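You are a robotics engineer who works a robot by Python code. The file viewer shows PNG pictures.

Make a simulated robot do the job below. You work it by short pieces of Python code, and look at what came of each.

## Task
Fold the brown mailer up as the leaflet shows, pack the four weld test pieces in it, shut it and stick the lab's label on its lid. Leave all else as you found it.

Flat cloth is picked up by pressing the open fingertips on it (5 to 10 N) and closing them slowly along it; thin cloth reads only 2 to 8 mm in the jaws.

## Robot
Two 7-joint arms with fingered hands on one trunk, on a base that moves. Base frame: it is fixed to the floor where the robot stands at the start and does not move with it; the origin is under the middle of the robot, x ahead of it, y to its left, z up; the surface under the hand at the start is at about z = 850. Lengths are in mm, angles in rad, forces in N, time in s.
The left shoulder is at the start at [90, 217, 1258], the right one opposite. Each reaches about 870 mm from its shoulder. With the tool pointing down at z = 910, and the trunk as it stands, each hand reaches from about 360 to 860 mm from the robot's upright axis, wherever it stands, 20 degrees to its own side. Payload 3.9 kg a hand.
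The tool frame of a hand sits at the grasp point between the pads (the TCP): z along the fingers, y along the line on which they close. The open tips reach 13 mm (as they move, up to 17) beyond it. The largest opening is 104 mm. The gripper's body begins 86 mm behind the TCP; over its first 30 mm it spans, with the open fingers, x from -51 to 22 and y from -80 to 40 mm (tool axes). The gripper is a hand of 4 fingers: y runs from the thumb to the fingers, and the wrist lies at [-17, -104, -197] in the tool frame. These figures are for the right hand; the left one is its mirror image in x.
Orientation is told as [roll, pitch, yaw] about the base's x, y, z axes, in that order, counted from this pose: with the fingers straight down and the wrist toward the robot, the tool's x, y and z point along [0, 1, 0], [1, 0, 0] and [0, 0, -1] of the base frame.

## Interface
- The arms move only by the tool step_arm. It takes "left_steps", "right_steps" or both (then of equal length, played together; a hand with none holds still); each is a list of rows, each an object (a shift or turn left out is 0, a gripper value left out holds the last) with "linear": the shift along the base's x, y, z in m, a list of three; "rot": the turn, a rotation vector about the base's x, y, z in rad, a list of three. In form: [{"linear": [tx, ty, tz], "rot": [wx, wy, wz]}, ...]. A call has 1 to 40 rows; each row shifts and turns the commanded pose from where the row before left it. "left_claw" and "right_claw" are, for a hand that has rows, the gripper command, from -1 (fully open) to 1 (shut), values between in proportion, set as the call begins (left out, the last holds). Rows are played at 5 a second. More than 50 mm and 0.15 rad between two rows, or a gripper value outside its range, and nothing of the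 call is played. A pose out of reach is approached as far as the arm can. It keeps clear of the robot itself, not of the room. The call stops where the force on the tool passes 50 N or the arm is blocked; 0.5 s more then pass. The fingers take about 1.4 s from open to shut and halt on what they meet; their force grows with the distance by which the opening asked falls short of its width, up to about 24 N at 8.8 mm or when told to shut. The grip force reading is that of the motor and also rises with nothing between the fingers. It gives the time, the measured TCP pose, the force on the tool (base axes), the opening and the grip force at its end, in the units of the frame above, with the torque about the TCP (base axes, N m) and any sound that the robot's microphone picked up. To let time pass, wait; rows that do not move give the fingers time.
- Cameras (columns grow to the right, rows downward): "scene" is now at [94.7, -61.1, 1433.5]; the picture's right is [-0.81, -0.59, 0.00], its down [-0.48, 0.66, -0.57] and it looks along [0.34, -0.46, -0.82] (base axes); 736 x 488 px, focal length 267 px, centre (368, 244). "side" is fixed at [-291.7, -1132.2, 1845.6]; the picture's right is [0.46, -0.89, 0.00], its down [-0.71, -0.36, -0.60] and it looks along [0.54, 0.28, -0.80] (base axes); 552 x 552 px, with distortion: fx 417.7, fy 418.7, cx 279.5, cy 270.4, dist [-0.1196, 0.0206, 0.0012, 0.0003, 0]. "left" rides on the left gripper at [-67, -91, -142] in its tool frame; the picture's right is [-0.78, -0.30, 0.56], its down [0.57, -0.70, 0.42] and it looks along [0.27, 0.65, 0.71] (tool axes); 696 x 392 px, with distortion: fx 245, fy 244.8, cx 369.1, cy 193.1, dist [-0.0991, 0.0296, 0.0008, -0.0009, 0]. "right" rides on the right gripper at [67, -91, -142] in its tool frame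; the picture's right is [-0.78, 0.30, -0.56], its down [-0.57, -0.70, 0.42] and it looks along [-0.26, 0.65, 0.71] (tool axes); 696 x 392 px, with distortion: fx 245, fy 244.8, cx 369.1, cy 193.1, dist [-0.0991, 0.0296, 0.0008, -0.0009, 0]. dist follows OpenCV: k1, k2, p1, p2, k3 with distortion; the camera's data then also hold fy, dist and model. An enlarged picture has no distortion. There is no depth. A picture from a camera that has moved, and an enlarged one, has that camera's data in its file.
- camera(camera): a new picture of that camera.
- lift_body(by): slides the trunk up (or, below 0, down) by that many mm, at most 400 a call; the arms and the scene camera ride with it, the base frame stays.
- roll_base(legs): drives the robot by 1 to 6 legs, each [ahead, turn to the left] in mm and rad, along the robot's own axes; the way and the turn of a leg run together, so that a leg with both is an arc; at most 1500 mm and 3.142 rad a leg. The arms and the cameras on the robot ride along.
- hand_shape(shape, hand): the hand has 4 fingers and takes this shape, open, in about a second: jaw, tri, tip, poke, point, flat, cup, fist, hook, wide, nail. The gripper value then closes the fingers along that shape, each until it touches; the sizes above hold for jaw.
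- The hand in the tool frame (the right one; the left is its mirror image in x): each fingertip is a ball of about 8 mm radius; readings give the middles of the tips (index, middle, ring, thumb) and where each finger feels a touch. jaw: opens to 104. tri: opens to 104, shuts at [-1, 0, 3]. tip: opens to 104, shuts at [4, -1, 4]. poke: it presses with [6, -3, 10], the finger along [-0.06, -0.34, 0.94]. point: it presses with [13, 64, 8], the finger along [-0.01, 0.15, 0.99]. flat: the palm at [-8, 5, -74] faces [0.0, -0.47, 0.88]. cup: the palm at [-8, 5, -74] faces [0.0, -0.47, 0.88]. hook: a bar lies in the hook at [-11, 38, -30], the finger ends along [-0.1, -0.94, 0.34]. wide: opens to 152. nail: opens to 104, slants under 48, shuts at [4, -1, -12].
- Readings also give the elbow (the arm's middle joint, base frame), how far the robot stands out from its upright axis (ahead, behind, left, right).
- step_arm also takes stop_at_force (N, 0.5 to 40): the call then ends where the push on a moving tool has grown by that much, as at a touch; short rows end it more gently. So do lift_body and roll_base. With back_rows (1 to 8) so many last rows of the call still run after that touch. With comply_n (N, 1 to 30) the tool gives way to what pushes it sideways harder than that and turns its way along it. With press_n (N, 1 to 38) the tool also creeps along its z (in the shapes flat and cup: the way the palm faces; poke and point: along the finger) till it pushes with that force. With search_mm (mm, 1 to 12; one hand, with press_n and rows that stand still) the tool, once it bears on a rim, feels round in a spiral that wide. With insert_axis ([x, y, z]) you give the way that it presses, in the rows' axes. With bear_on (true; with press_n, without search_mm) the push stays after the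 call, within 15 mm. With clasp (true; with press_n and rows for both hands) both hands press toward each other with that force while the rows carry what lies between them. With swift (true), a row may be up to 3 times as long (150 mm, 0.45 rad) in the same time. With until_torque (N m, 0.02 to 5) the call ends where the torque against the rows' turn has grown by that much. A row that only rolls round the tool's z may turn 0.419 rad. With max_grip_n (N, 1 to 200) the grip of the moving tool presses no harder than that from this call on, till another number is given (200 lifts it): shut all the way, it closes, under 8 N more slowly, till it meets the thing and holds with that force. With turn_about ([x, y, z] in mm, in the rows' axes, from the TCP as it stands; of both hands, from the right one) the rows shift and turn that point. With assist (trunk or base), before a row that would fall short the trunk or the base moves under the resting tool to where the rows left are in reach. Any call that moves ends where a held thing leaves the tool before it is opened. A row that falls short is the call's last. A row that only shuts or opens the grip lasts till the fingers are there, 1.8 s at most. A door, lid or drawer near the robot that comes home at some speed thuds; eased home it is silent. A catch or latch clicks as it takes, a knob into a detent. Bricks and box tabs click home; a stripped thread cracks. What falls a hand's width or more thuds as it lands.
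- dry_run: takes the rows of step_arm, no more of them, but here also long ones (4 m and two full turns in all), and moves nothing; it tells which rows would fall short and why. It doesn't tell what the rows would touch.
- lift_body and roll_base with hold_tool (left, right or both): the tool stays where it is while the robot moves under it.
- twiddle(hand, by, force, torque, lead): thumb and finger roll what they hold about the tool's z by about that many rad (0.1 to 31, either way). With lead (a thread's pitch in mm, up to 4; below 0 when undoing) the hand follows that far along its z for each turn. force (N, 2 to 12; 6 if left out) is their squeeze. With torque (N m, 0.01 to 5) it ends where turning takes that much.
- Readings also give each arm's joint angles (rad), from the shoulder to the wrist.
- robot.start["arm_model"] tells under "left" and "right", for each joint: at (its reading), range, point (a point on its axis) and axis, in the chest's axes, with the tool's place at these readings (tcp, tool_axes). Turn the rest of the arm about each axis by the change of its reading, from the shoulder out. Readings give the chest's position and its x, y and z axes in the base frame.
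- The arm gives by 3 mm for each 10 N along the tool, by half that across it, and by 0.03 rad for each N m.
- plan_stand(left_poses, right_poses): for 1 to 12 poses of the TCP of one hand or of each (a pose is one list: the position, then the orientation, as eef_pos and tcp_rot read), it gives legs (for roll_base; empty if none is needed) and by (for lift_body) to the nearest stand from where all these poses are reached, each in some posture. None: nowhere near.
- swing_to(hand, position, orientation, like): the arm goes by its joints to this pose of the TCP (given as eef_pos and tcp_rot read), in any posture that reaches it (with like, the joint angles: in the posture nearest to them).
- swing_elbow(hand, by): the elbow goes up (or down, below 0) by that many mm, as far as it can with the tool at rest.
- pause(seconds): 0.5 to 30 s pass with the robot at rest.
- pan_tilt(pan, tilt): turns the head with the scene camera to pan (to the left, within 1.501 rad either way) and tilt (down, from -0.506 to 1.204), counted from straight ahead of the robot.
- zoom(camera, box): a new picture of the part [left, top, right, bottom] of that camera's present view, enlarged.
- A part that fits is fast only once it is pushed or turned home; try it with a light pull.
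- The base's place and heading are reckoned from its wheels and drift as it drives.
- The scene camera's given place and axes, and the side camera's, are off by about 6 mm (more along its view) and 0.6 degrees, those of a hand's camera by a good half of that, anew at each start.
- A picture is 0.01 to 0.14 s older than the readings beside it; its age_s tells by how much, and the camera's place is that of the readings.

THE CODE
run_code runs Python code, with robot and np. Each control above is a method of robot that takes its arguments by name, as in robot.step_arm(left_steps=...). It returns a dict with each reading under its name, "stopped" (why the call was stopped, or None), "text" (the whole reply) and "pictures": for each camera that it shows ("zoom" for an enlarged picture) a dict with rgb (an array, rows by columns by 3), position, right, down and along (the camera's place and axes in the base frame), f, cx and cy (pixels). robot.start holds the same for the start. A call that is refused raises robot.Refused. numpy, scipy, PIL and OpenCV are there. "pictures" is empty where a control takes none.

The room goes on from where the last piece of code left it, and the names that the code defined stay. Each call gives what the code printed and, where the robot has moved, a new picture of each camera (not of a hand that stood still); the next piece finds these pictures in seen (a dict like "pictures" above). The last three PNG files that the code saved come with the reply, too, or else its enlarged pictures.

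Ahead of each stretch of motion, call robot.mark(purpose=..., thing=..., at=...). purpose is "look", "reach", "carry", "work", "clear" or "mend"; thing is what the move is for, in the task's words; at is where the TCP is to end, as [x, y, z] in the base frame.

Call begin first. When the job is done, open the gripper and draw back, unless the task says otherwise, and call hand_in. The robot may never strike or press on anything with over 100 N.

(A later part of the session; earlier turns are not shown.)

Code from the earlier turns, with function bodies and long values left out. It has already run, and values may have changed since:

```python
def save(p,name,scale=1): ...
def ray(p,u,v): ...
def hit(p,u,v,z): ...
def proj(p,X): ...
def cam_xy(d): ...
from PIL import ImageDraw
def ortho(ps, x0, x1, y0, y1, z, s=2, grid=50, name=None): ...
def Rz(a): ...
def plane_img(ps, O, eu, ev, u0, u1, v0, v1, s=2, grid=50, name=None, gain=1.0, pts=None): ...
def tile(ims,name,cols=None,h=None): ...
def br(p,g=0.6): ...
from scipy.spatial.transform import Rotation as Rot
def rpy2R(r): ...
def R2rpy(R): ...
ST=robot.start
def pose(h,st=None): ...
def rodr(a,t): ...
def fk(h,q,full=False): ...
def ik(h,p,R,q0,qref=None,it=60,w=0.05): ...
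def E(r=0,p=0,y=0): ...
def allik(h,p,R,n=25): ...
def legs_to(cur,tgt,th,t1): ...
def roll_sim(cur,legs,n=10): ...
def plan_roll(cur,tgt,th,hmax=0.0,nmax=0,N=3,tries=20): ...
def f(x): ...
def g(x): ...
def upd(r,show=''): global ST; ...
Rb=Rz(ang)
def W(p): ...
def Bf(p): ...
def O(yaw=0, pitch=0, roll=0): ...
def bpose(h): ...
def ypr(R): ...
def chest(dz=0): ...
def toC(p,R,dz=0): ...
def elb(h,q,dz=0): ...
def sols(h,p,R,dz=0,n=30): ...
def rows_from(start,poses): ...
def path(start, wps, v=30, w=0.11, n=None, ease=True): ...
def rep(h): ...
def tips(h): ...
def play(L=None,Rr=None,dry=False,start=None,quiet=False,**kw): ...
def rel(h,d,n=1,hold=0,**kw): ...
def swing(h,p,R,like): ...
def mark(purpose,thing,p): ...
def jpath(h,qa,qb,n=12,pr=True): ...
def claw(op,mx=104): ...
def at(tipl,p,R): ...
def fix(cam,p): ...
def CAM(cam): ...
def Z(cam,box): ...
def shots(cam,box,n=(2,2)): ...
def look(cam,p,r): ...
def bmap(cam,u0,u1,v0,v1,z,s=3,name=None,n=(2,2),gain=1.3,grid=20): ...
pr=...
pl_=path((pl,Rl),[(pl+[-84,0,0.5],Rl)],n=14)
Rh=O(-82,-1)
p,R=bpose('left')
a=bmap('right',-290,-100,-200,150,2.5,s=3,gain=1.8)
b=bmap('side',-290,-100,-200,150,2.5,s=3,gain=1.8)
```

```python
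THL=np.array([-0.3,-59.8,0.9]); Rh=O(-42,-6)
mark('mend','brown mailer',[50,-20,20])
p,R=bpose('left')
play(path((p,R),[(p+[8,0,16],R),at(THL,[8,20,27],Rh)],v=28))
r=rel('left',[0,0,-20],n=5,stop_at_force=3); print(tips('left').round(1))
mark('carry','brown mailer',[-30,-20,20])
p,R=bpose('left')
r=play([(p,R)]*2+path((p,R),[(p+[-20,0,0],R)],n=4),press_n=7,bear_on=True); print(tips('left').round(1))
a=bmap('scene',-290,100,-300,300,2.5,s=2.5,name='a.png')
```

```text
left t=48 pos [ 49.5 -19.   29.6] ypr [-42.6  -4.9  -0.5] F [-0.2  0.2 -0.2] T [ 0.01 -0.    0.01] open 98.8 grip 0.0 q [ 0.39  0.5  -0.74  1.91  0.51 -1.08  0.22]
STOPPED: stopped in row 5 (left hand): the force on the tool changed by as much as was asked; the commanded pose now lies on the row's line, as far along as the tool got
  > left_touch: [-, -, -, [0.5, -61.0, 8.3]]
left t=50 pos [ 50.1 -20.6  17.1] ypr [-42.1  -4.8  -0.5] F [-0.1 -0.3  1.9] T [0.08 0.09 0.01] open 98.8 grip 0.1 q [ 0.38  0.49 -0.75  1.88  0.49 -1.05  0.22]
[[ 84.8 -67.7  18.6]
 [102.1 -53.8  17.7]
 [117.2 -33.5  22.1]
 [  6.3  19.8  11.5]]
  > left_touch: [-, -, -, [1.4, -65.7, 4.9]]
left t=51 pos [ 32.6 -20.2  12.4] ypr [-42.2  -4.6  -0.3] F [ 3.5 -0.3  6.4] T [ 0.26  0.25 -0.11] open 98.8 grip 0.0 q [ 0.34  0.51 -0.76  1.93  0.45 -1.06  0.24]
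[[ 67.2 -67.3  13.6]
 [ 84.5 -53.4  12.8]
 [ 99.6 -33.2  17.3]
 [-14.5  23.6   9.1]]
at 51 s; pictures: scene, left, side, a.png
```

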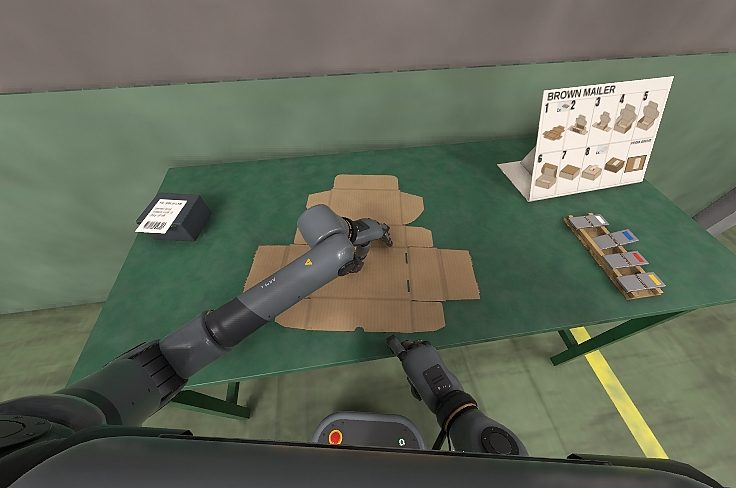

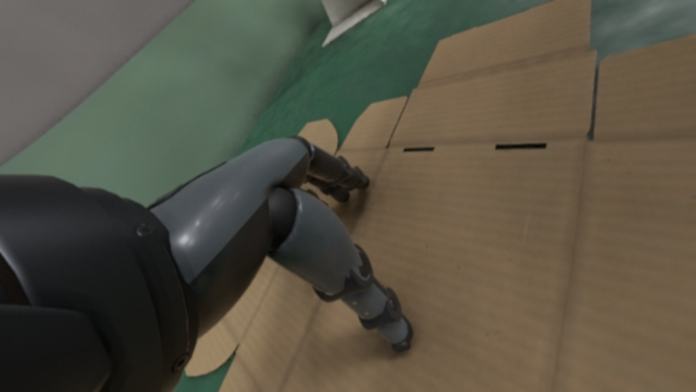

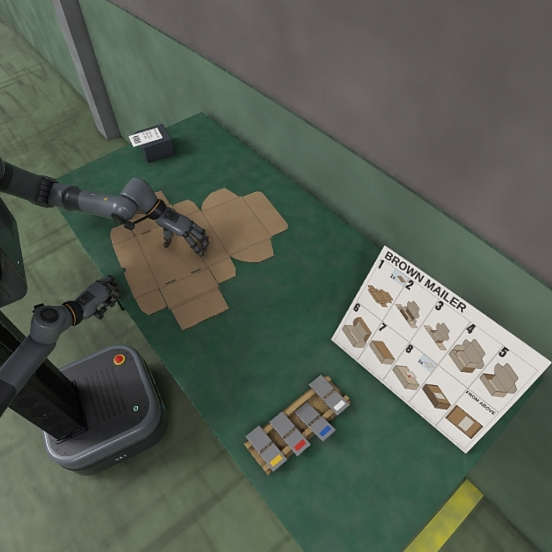

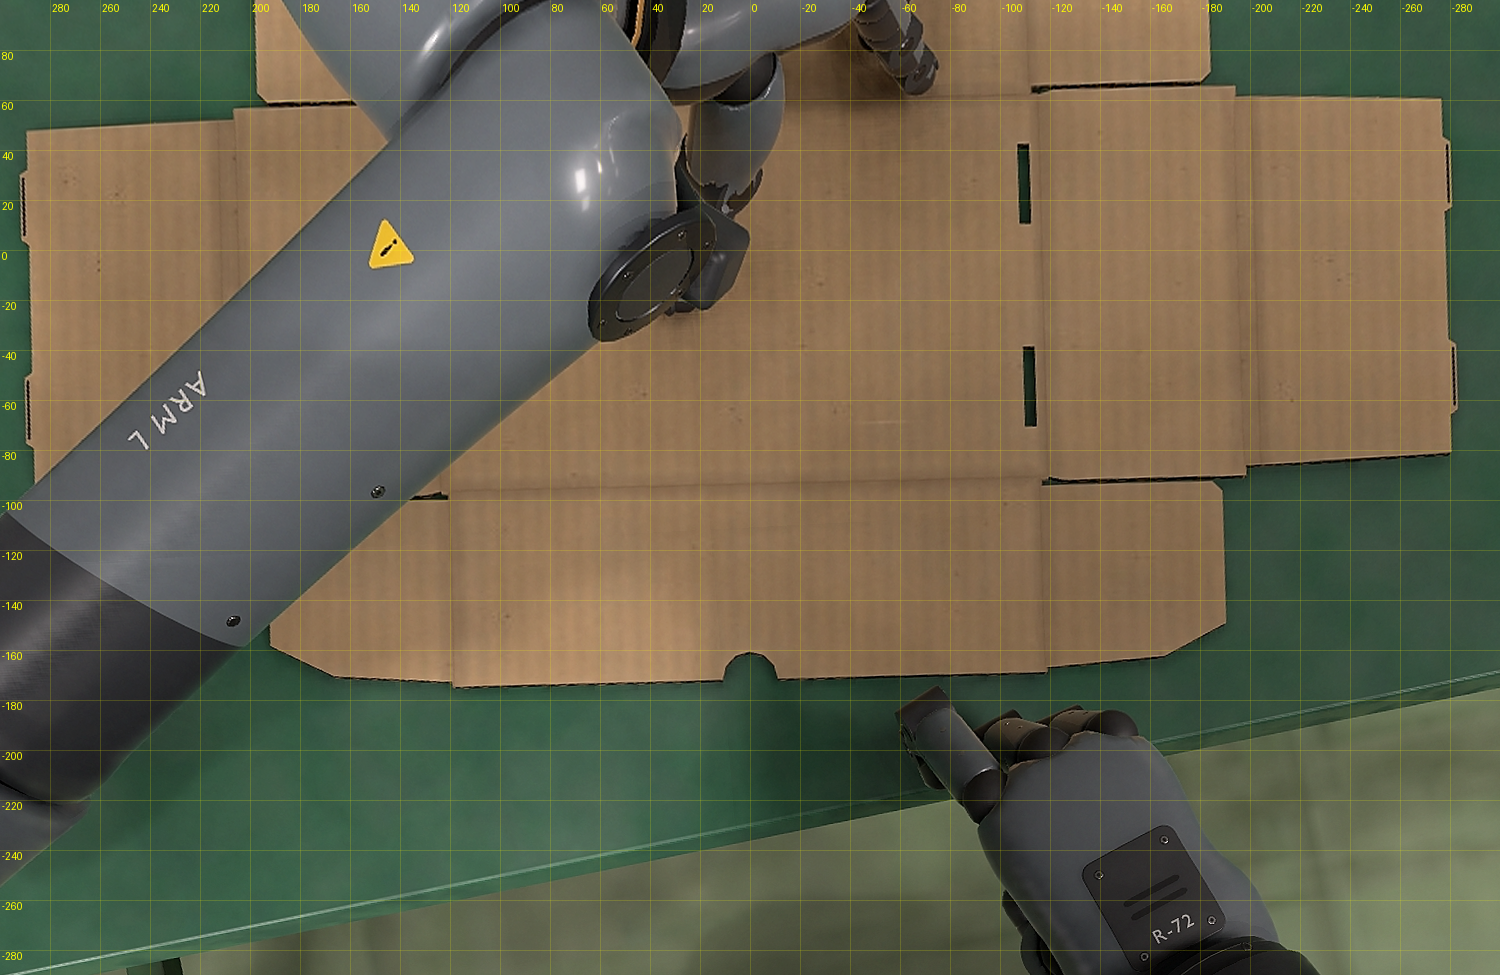

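```python
mark('carry','brown mailer',[-36,-20,14])
p,R=bpose('left'); tl=np.array(ST['left_fingertips'][3]); t=tips('left')[3]
e=at(tl,t+[-68,0,0],O(-42.2,-8,-0.3))
r=play(path((p,R),[e],n=9)+[e],press_n=7,bear_on=True,insert_axis=[0,0,-1]); print(tips('left').round(1))
a=bmap('scene',-290,100,-300,300,2.5,s=2.5,name='a.png')
a=bmap('right',-290,-100,-200,150,2.5,s=3,gain=1.8);b=bmap('side',-290,-100,-200,150,2.5,s=3,gain=1.8); tile([a,b],'b.png',1)
```

```text
> left_touch: [-, -, -, [1.5, -66.0, 3.7]]
left t=54 pos [-36.2 -20.3  16. ] ypr [-42.7  -7.8  -0.4] F [ 2.4 -0.4  7.4] T [ 0.38  0.33 -0.1 ] open 98.8 grip 0.1 q [ 0.13  0.56 -0.8   2.15  0.29 -1.03  0.29]
[[ -2.1 -67.6  20.5]
 [ 15.3 -53.9  19.8]
 [ 30.4 -33.7  24.2]
 [-82.6  23.8   9.1]]
at 54 s; pictures: scene, left, side, a.png, b.png
```

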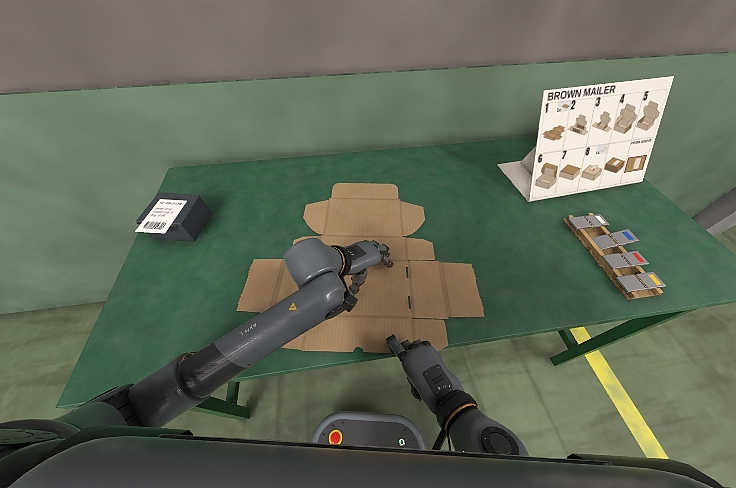

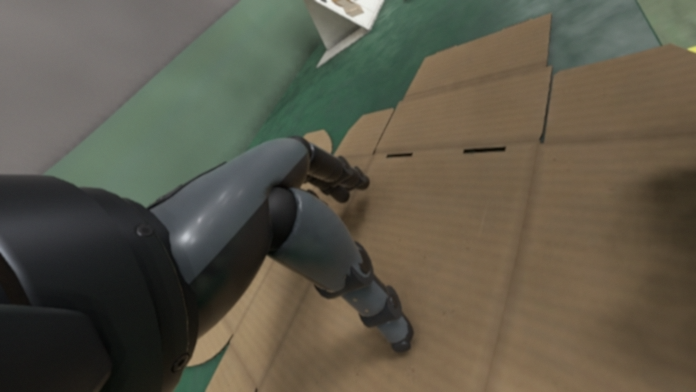

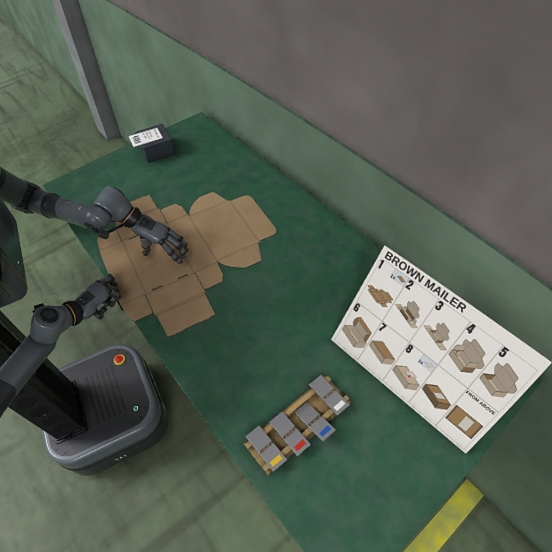

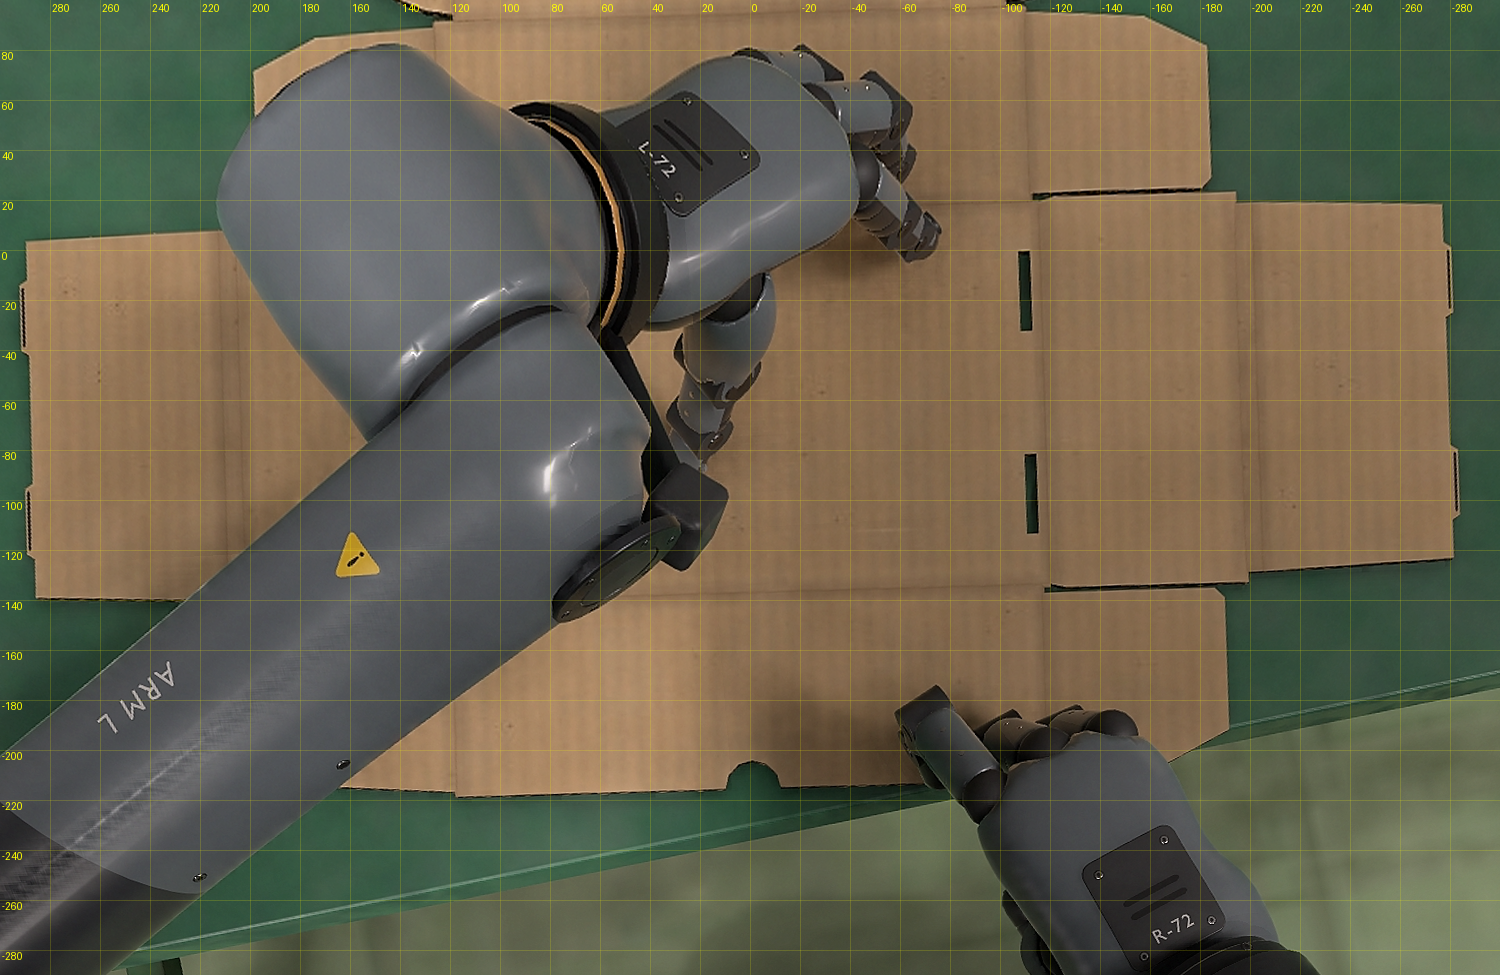

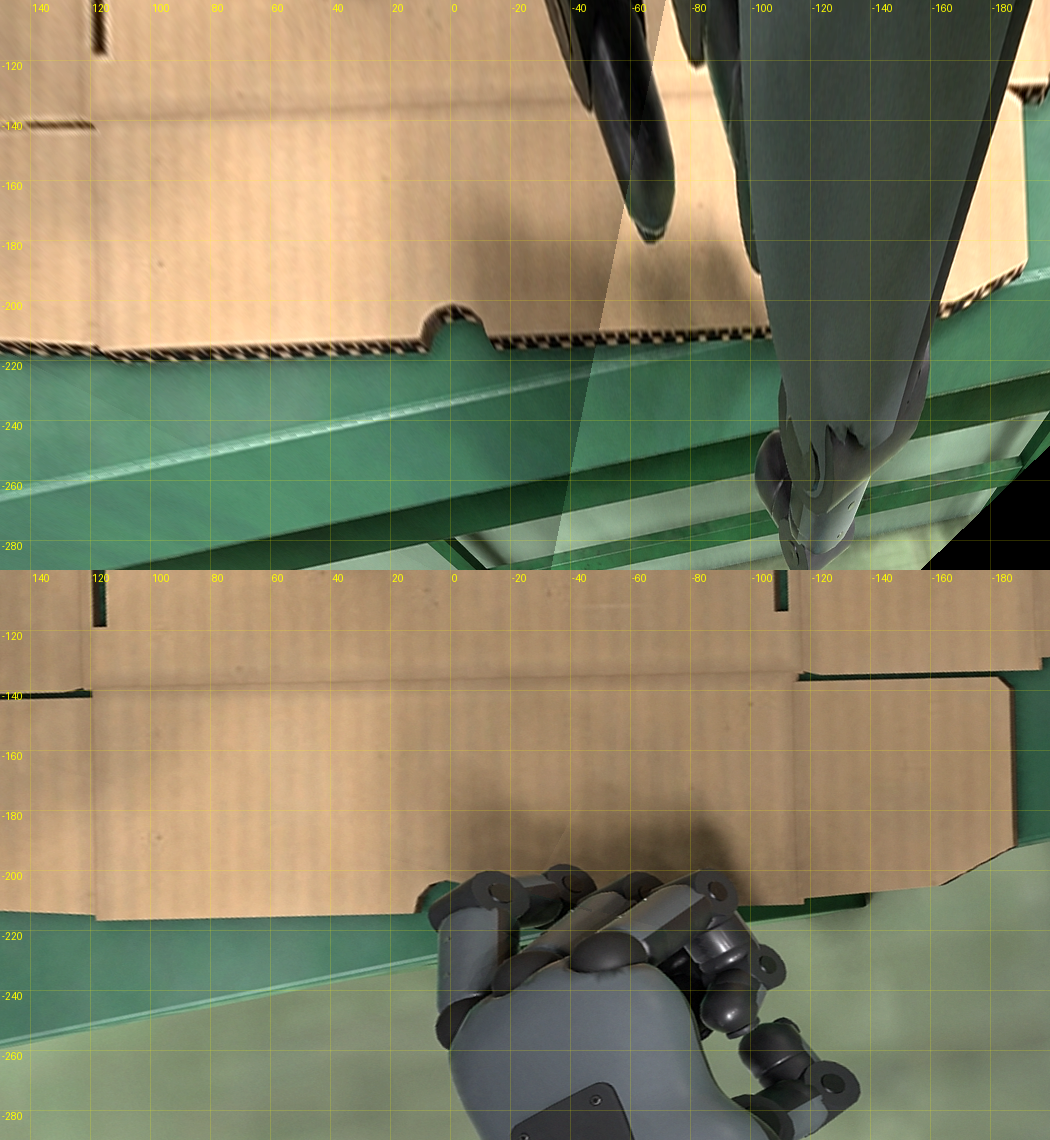

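```python
mark('carry','brown mailer',[-64,-20,14])
p,R=bpose('left')
r=play([(p,R)]*2+path((p,R),[(p+[-27,0,0],R)],n=7),press_n=10,bear_on=True,insert_axis=[0,0,-1]); print(tips('left').round(1))
a=bmap('scene',-290,100,-300,300,2.5,s=2.5,name='a.png')
a=bmap('right',-290,-100,-200,150,2.5,s=3,gain=1.8);b=bmap('side',-290,-100,-200,150,2.5,s=3,gain=1.8); tile([a,b],'b.png',1)
```

```text
> left_touch: [-, -, -, [1.2, -64.9, 4.3]]
left t=56 pos [-62.3 -18.3  15.5] ypr [-42.6  -7.8  -0. ] F [4.8 0.6 9.9] T [ 0.49  0.42 -0.17] open 98.8 grip 0.0 q [ 0.06  0.58 -0.82  2.22  0.22 -1.04  0.3 ]
[[ -28.1  -65.5   19.9]
 [ -10.7  -51.8   19.4]
 [   4.3  -31.5   23.9]
 [-108.1   26.     8.6]]
at 56 s; pictures: scene, left, side, a.png, b.png
```

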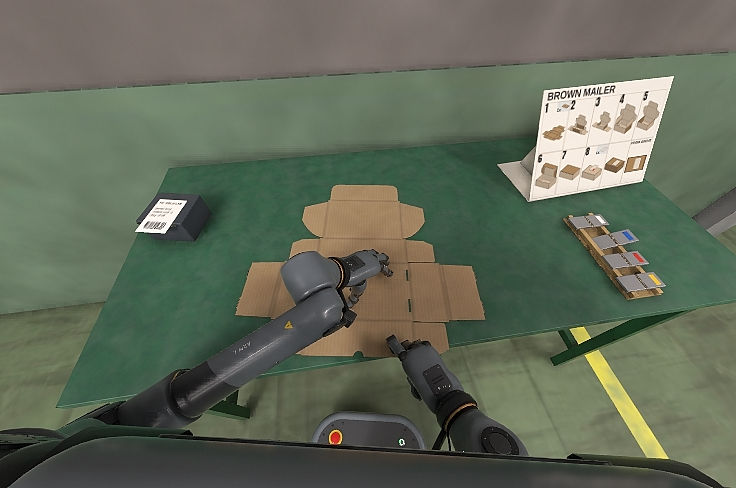

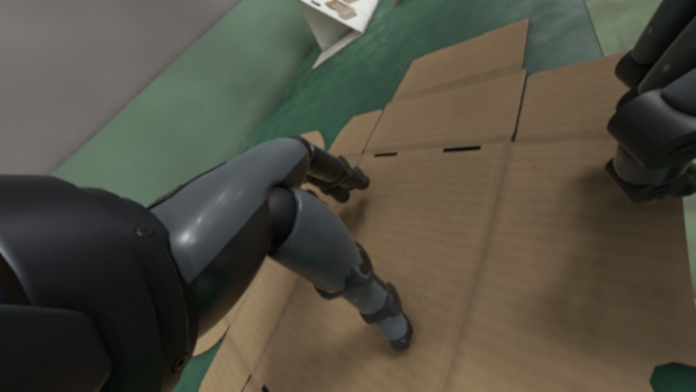

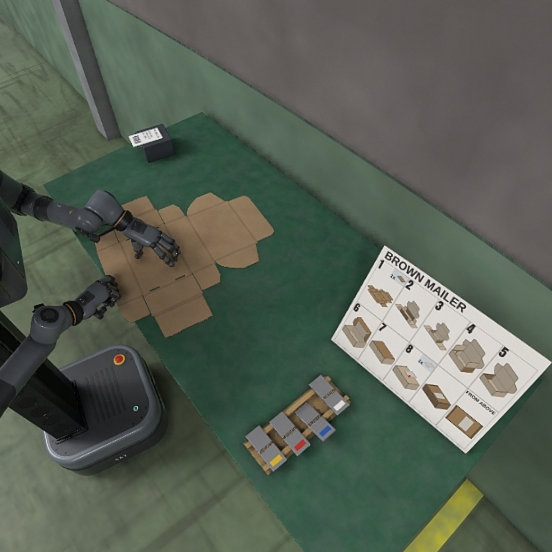

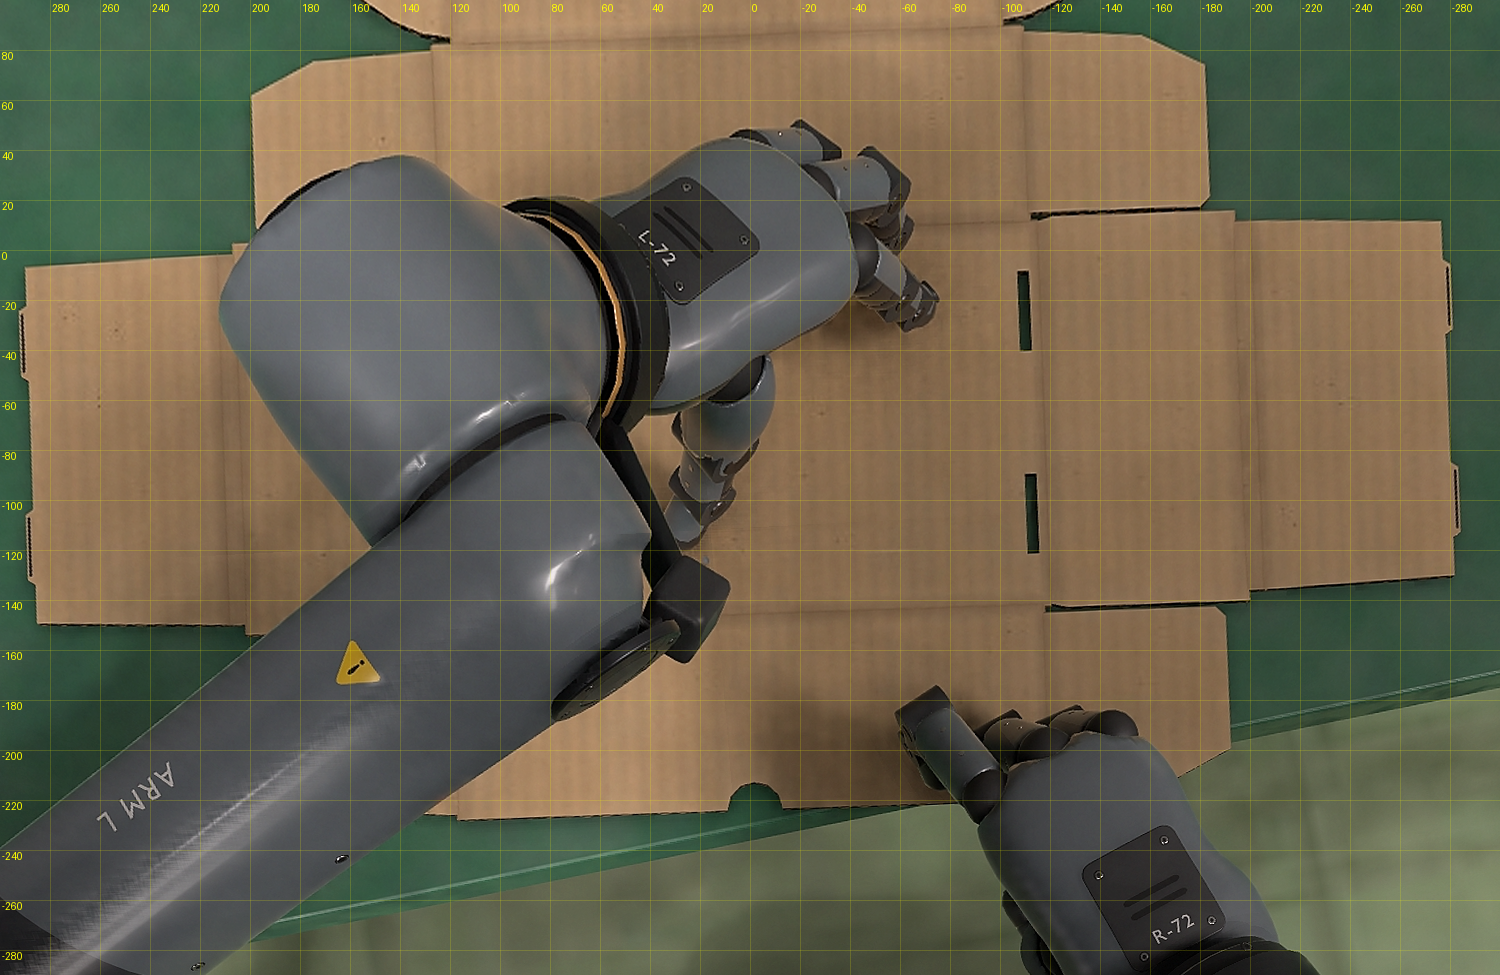

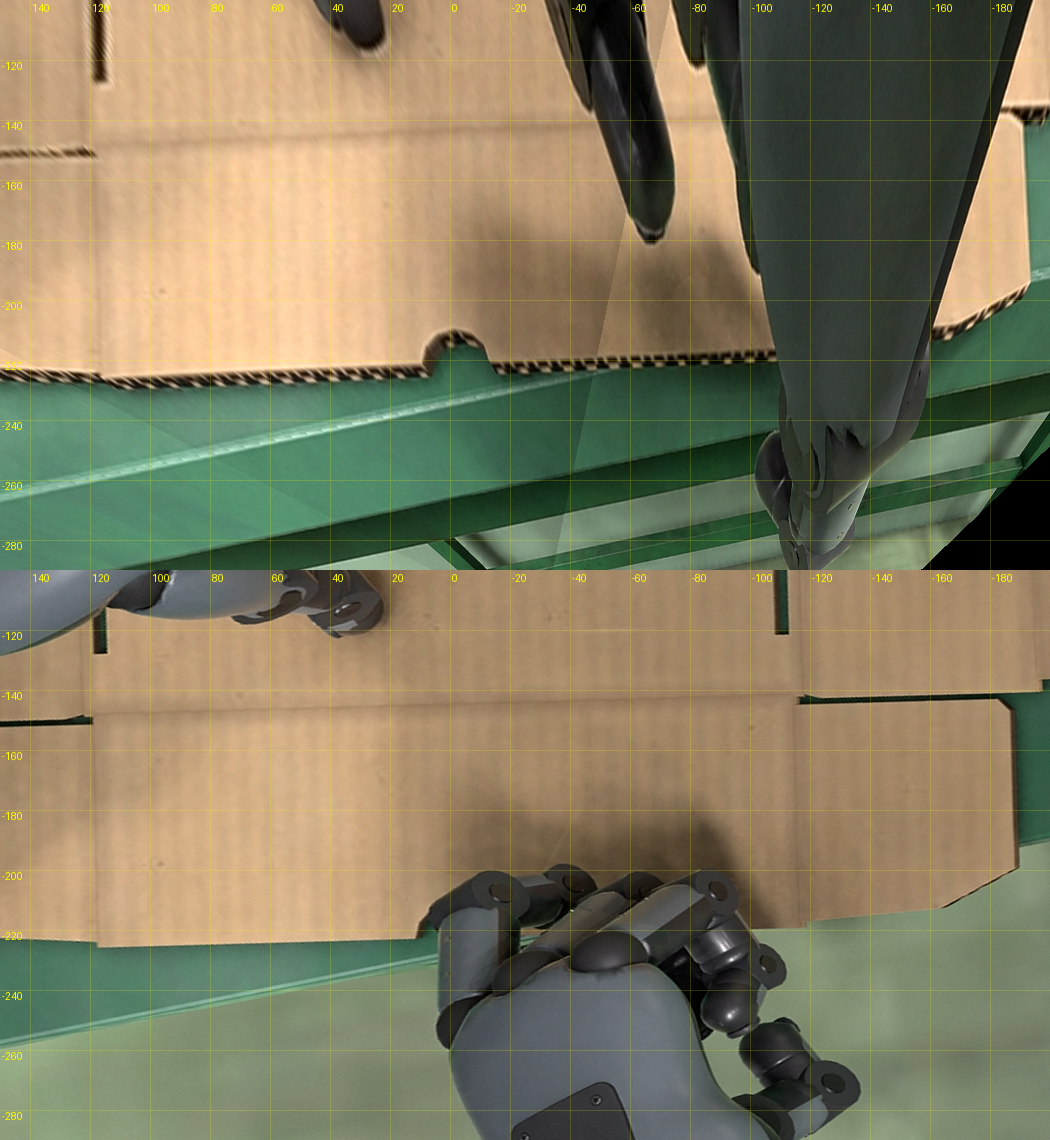

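```python
TH=np.array(ST['right_fingertips'][3]); Rs=O(26,-25)
mark('reach','brown mailer front wall',[-186,-95,-10])
play(None,path(bpose('right'),[at(TH,[-243,-113,-9],Rs),at(TH,[-224,-110,-11.5],Rs)],v=10))
print(tips('right').round(1))
r=rel('right',[10,1,0],n=4,stop_at_force=1.5); print(tips('right').round(1))
t=tips('right')
a=look('right',t[3],50); b=look('side',t[3],70)
tile([br(a,.55),br(b,.6)],'a.png',2)
```

```text
> left_touch: [-, -, -, [0.0, -66.5, 4.6]]
right t=58 pos [-194.   -95.   -10.4] ypr [ 26.1 -25.1  -0. ] F [-0.1  0.9  0.1] T [0.01 0.01 0.01] open 46.8 grip 0.0 q [-0.61  0.78 -0.85  2.24 -1.08 -0.46  1.26]
[[-178.5  -76.3   12.9]
 [-208.8 -113.9   29.1]
 [-207.3 -134.6   34.5]
 [-224.9 -109.6  -12.3]]
  > left_touch: [-, -, -, [-0.5, -66.3, 3.6]]
right t=59 pos [-184.5  -93.3  -10.5] ypr [ 26.1 -25.1  -0. ] F [-0.1 -0.6  0. ] T [-0.03  0.06  0.  ] open 46.8 grip 0.1 q [-0.57  0.77 -0.86  2.23 -1.03 -0.48  1.23]
[[-169.   -74.5   12.8]
 [-199.3 -112.1   29. ]
 [-197.7 -132.9   34.4]
 [-215.3 -107.9  -12.4]]
at 59 s; pictures: scene, right, side, a.png
```

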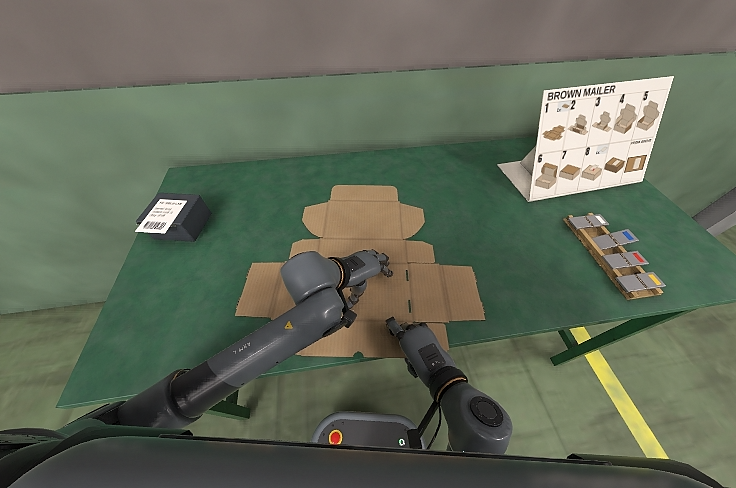

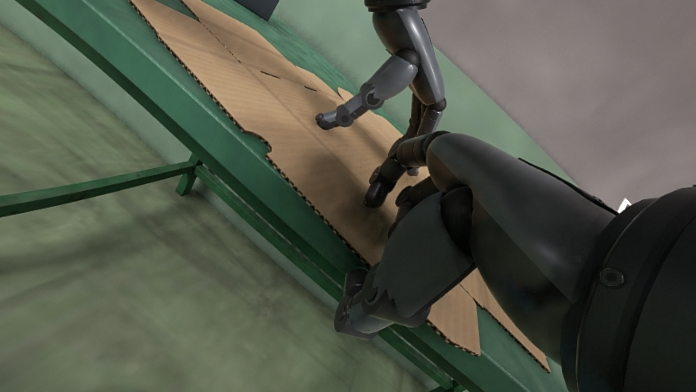

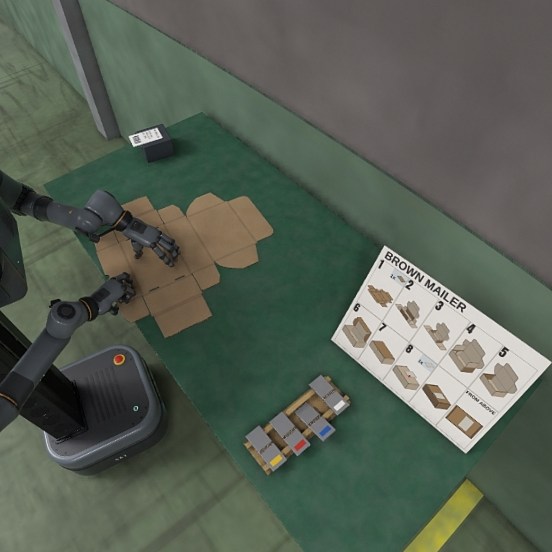

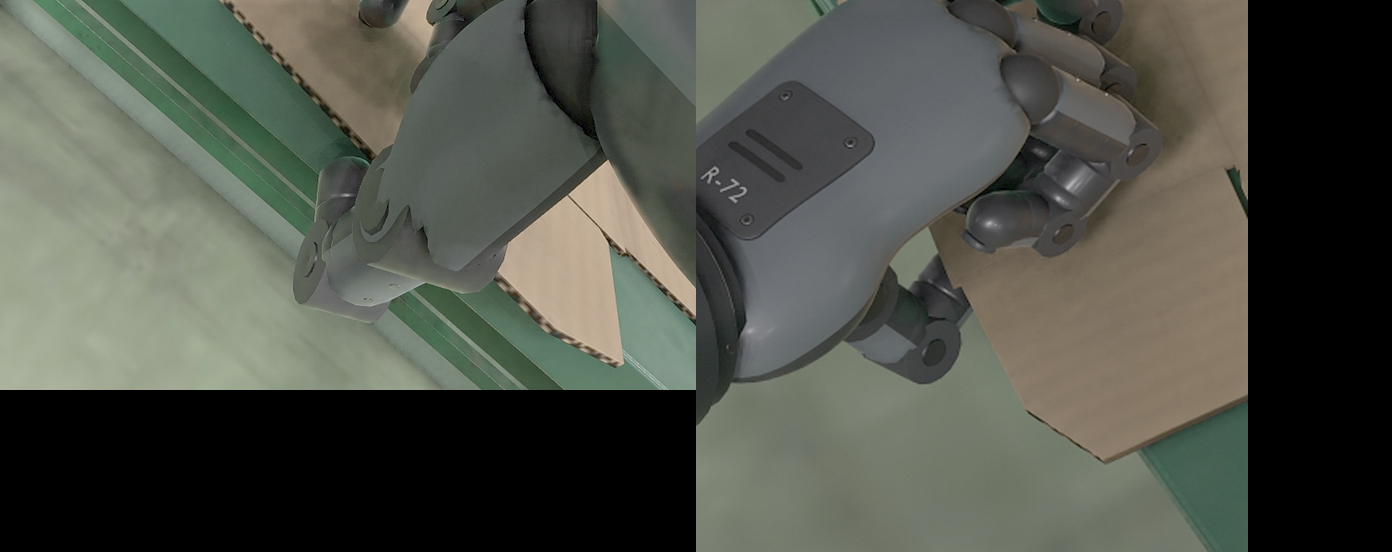

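```python
def arcF(uh,th,rho,off=9.5,zh=1.3):
    t=np.radians(th); return uh-rho*np.cos(t)-off*np.sin(t), zh+rho*np.sin(t)-off*np.cos(t)
UH=-141.8
wp=[at(TH,[-215.6,-108,-2],Rs),at(TH,[-214.5,-107,7],Rs)]
for th,rho,v,yw,pt in [(22,67,-104,25,-24),(33,64,-100,23,-22),(45,63,-96,21,-20)]:
    u,z=arcF(UH,th,rho); wp.append(at(TH,[u,v,z],O(yw,pt)))
mark('work','brown mailer front wall',[-105,-80,55])
ps=path(bpose('right'),wp,v=6)
r=play(None,ps+[ps[-1]]*3,stop_at_force=12); print(tips('right').round(1)); print('mean',Rb.T@ST['right_mean force']); rep('left')
t=tips('right')
a=look('right',t[3]+[10,20,0],60); b=look('side',t[3]+[30,0,0],130)
tile([br(a,.65),br(b,.7)],'a.png',2)
```

```text
> left_touch: [-, -, -, [0.6, -67.0, 4.0]]
  > right_touch: [-, -, -, [-0.8, -25.0, -17.9]]
right t=62 pos [-162.2  -85.7   37.4] ypr [ 20.6 -20.3   0.3] F [-2.5 -2.2 -3.3] T [ 0.06 -0.08  0.02] open 45.4 grip 0.0 q [-0.4   0.74 -0.98  2.4  -0.73 -0.85  0.98]
[[-143.2  -67.9   58.8]
 [-175.5 -102.    78.5]
 [-175.5 -122.7   84.4]
 [-194.1  -97.2   38.5]]
mean [-2.62833056 -2.46786921 -3.66      ]
left t=62 pos [-62.6 -18.2  15.3] ypr [-42.6  -7.7   0. ] F [ 4.   1.1 10.7] T [ 0.45  0.42 -0.19] open 98.8 grip 0.1 q [ 0.06  0.58 -0.82  2.22  0.22 -1.04  0.3 ]
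at 62 s; pictures: scene, right, side, a.png
```

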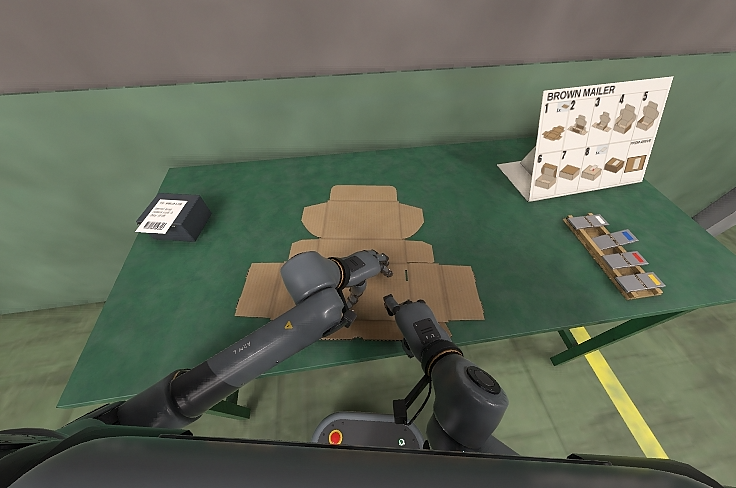

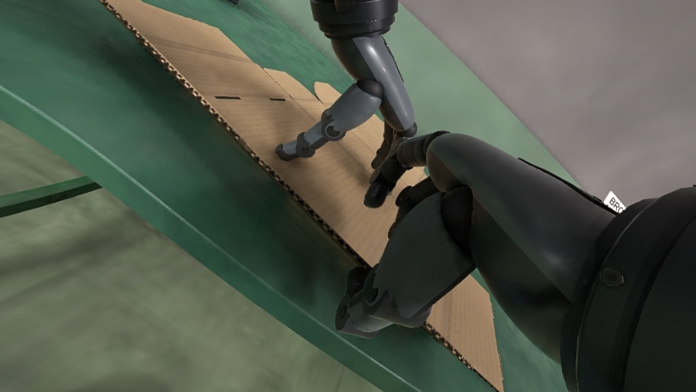

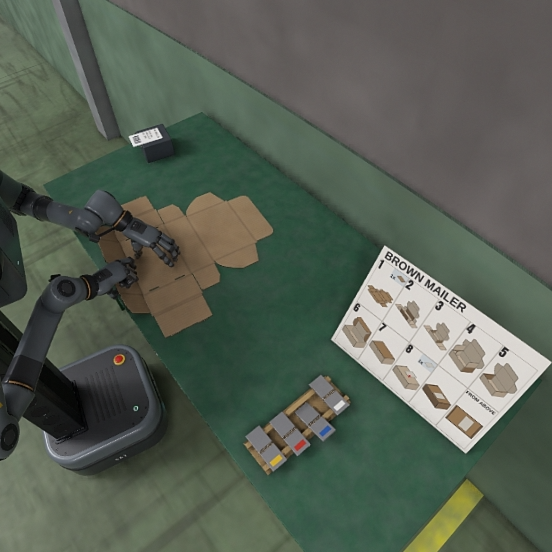

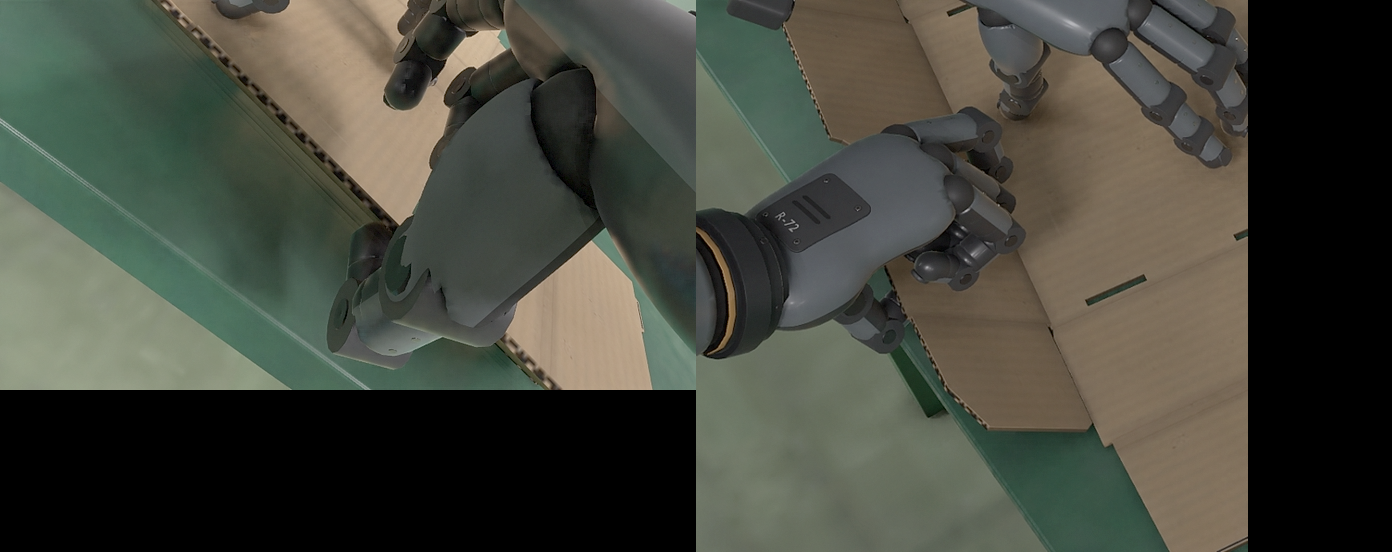

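```python
# ---------- mailer model ----------
HU,HV,HW=76.5,120.5,78.0
def RX(a): return Rot.from_euler('x',a,degrees=True).as_matrix()
def RY(a): return Rot.from_euler('y',a,degrees=True).as_matrix()
def T4(R=np.eye(3),t=(0,0,0)): M=np.eye(4); M[:3,:3]=R; M[:3,3]=t; return M
def hinge(R,p): p=np.array(p,float); return T4(R,p-R@p)
def frames(s):
    g=lambda k:s.get(k,0.0); F={}
    F['base']=T4(Rz(np.radians(g('yaw')))@RY(g('pitch'))@RX(g('roll')),[g('u'),g('v'),1.3+g('z')])
    F['front']=F['base']@hinge(RY(g('front')),[-HU,0,0]); F['back']=F['base']@hinge(RY(-g('back')),[HU,0,0])
    F['lid']=F['back']@hinge(RY(-g('lid')),[154.5,0,0]); F['tuck']=F['lid']@hinge(RY(-g('tuck')),[304,0,0])
    for k,sg in (('L',1),('R',-1)):
        F['ef'+k]=F['front']@hinge(RX(sg*g('ef'+k)),[0,sg*118,0]); F['eb'+k]=F['back']@hinge(RX(sg*g('eb'+k)),[0,sg*118,0])
        F['dust'+k]=F['lid']@hinge(RX(sg*g('dust'+k)),[0,sg*110,0])
        F['side'+k]=F['base']@hinge(RX(sg*g('side'+k)),[0,sg*HV,0])
        F['sp'+k]=F['side'+k]@hinge(RX(sg*g('in'+k)/2),[0,sg*200,0]); F['in'+k]=F['sp'+k]@hinge(RX(sg*g('in'+k)/2),[0,sg*206,0])
    return F
def rect(u0,u1,v0,v1): return [(u0,v0),(u0,v1),(u1,v1),(u1,v0)]
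POLY={'base':rect(-HU,HU,-HV,HV),'front':rect(-155,-HU,-118.5,118.5),'back':rect(HU,154.5,-118.5,118.5),'lid':rect(154.5,304,-110.5,110.5),
      'tuck':[(304,-105),(356,-105),(370,-99),(376,-85),(376,85),(370,99),(356,105),(304,105)]}
for k,sg in (('L',1),('R',-1)):
    ear=[(80,118),(80,186),(84,190.5),(136,190.5),(149.5,165.5),(152.5,118)]
    POLY['eb'+k]=[(u,sg*v) for u,v in ear]; POLY['ef'+k]=[(-u,sg*v) for u,v in ear]
    POLY['dust'+k]=[(u,sg*v) for u,v in [(157,110),(159,122),(166,135),(180,151),(198,165),(220,179),(272.5,179),(297,110)]]
    POLY['side'+k]=rect(-78,78,sg*HV,sg*200); POLY['sp'+k]=rect(-74,74,sg*200,sg*206); POLY['in'+k]=[(-74,sg*206),(-71,sg*283),(71,sg*283),(74,sg*206)]
def bp(s,k,u,v,w=0): return (frames(s)[k]@[u,v,w,1])[:3]
def panels(s):
    F=frames(s); return {k:(F[k]@np.array([[u,v,0,1] for u,v in P]).T).T[:,:3] for k,P in POLY.items()}
def pdist(s,X):
    # distance of points X to each panel's mid-plane polygon
    F=frames(s); out={}
    for k,P in POLY.items():
        L=(X-F[k][:3,3])@F[k][:3,:3]; P=np.array(P,float); A=P; B=np.roll(P,-1,0); e=B-A
        d=L[:,None,:2]-A; t=np.clip((d*e).sum(-1)/(e*e).sum(-1),0,1); de=np.linalg.norm(d-t[...,None]*e,axis=-1).min(1)
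        cr=e[:,0]*d[...,1]-e[:,1]*d[...,0]; ins=(cr>=0).all(1)|(cr<=0).all(1)
        out[k]=np.hypot(np.where(ins,0,de),L[:,2])
    return out
# ---------- hand model (right hand; left mirrored) ----------
def two(a,b,l1,l2,out):
    d=b-a; D=np.linalg.norm(d); e=d/D
    if D>=l1+l2: return a+d*l1/(l1+l2)
    x=(l1*l1-l2*l2+D*D)/(2*D); n=np.array(out,float); n=n-e*(n@e); n/=np.linalg.norm(n); return a+e*x+n*np.sqrt(max(l1*l1-x*x,0))
def hand_sph(tp,h):
    tp=np.array(tp,float)*([-1,1,1] if h=='left' else 1); S=[]
    def cap(a,b,r0,r1,nm):
        a=np.array(a,float); b=np.array(b,float); n=max(2,int(np.linalg.norm(b-a)/7)+1)
        for t in np.linspace(0,1,n): S.append((a+(b-a)*t,r0+(r1-r0)*t,nm))
    for i,(m,L,nm) in enumerate([((13,29,-74),(42,24,19),'idx'),((-11,35,-80),(45,26,20),'mid'),((-33,30,-77),(42,24,19),'ring')]):
        m=np.array(m,float); t=tp[i]; D=np.linalg.norm(t-m); e=(t-m)/D; n=np.array([0,e[2],-e[1]])
        f=lambda a:np.hypot(L[0]+L[1]*np.cos(a)+L[2]*np.cos(1.8*a),L[1]*np.sin(a)+L[2]*np.sin(1.8*a))
        aa=np.linspace(0,2,81); a=aa[np.argmin(np.abs(f(aa)-D))]; b=np.arctan2(L[1]*np.sin(a)+L[2]*np.sin(1.8*a),L[0]+L[1]*np.cos(a)+L[2]*np.cos(1.8*a))
        p1=m+L[0]*(e*np.cos(b)+n*np.sin(b)); p2=p1+L[1]*(e*np.cos(b-a)+n*np.sin(b-a))
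        cap(m,p1,11,9.5,nm); cap(p1,p2,9.5,8.5,nm); cap(p2,t,8.5,8,nm); S[-1]=(t,8,nm+'tip')
    c=np.array([0,-25,-95.]); t=tp[3]; L=(42,35,27); D=np.linalg.norm(t-c); e=(t-c)/D; n=np.array([0,-e[2],e[1]])
    f=lambda a:(L[0]+L[1]*np.cos(0.35*a)+L[2]*np.cos(1.35*a),L[1]*np.sin(0.35*a)+L[2]*np.sin(1.35*a))
    aa=np.linspace(0,2,81); a=aa[np.argmin(np.abs(np.hypot(*f(aa))-D))]; b=np.arctan2(f(a)[1],f(a)[0])
    p1=c+L[0]*(e*np.cos(b)+n*np.sin(b)); p2=p1+L[1]*(e*np.cos(b-.35*a)+n*np.sin(b-.35*a))
    cap(c,(c+p1)/2,16,17,'thenar'); cap((c+p1)/2,p1,17,12,'thenar'); cap(p1,p2,11,10,'th'); cap(p2,t,10,8,'th'); S[-1]=(t,8,'thtip')
    for x0,x1 in ((10,5),(-12,-17),(-36,-38)): cap((x0,22,-83),(x1,-45,-124),14,17,'palm')
    cap((-17,-68,-148),(-17,-104,-197),42,50,'wrist'); cap((70,-99,-151),(74,-108,-160),20,20,'cam'); cap((60,-95,-160),(10,-75,-150),9,9,'cam')
    P=np.array([s[0] for s in S])*([-1,1,1] if h=='left' else 1)
    return P,np.array([s[1] for s in S]),np.array([s[2] for s in S])
def hand_at(h,ps=None,tp=None):
    p,R=ps or bpose(h); P,r,nm=hand_sph(ST[h+'_fingertips'] if tp is None else tp,h); return p+P@R.T,r,nm
def clear_hh(a,b):
    D=np.linalg.norm(a[0][:,None]-b[0][None],axis=-1)-a[1][:,None]-b[1][None]; i,j=np.unravel_index(D.argmin(),D.shape); return round(D.min(),1),str(a[2][i]),str(b[2][j])
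def clear_hb(a,s,lim=8):
    out=[]
    for k,d in pdist(s,a[0]).items():
        d=d-a[1]-1.3
        for nm in sorted(set(a[2][d<lim])): out.append('%s-%s %.0f'%(k,nm,d[a[2]==nm].min()))
    d=a[0][:,2]-a[1]
    for nm in sorted(set(a[2][d<lim])): out.append('table-%s %.0f'%(nm,d[a[2]==nm].min()))
    return out
def over(p,s=None,hands=(),g=0.75,keys=None):
    im=br(p,g); d=ImageDraw.Draw(im,'RGBA')
    def pj(X): return proj(p,np.array([W(x) for x in X]))
    if s is not None:
        for k,P in panels(s).items():
            if keys and k not in keys: continue
            for a,b in zip(P,np.roll(P,-1,0)):
                X=a+np.linspace(0,1,8)[:,None]*(b-a); D=np.array([W(x) for x in X])-p['position']
                if ((D@p['along'])>0.45*np.linalg.norm(D,axis=1)).all(): d.line([tuple(x) for x in pj(X)],fill=(0,255,255,170))
    for P,r,nm in hands:
        q=pj(P); dep=(np.array([W(x) for x in P])-p['position'])@p['along']
        for (x,y),rr,z in list(zip(q,r,dep))[::2]:
            if z>40: rr=rr*p['f']/z; d.ellipse([x-rr,y-rr,x+rr,y+rr],outline=(255,80,80,130))
    return im
BS=dict(u=-68,v=2,yaw=1.6,front=45)
H=[hand_at('left'),hand_at('right')]
a=look('side',[-130,-30,100],200); b=look('scene',[-130,-30,60],190)
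tile([over(a,BS,H),over(b,BS,H)],'a.png',2,h=800)
print(clear_hh(*H),clear_hb(H[0],BS),clear_hb(H[1],BS))
```

```text
(np.float64(47.8), 'palm', 'idx') ['base-th 6', 'base-thtip -2', 'table-thtip 0'] ['front-th 6', 'front-thtip 1']
at 62 s; pictures: none, as the robot has not moved
```

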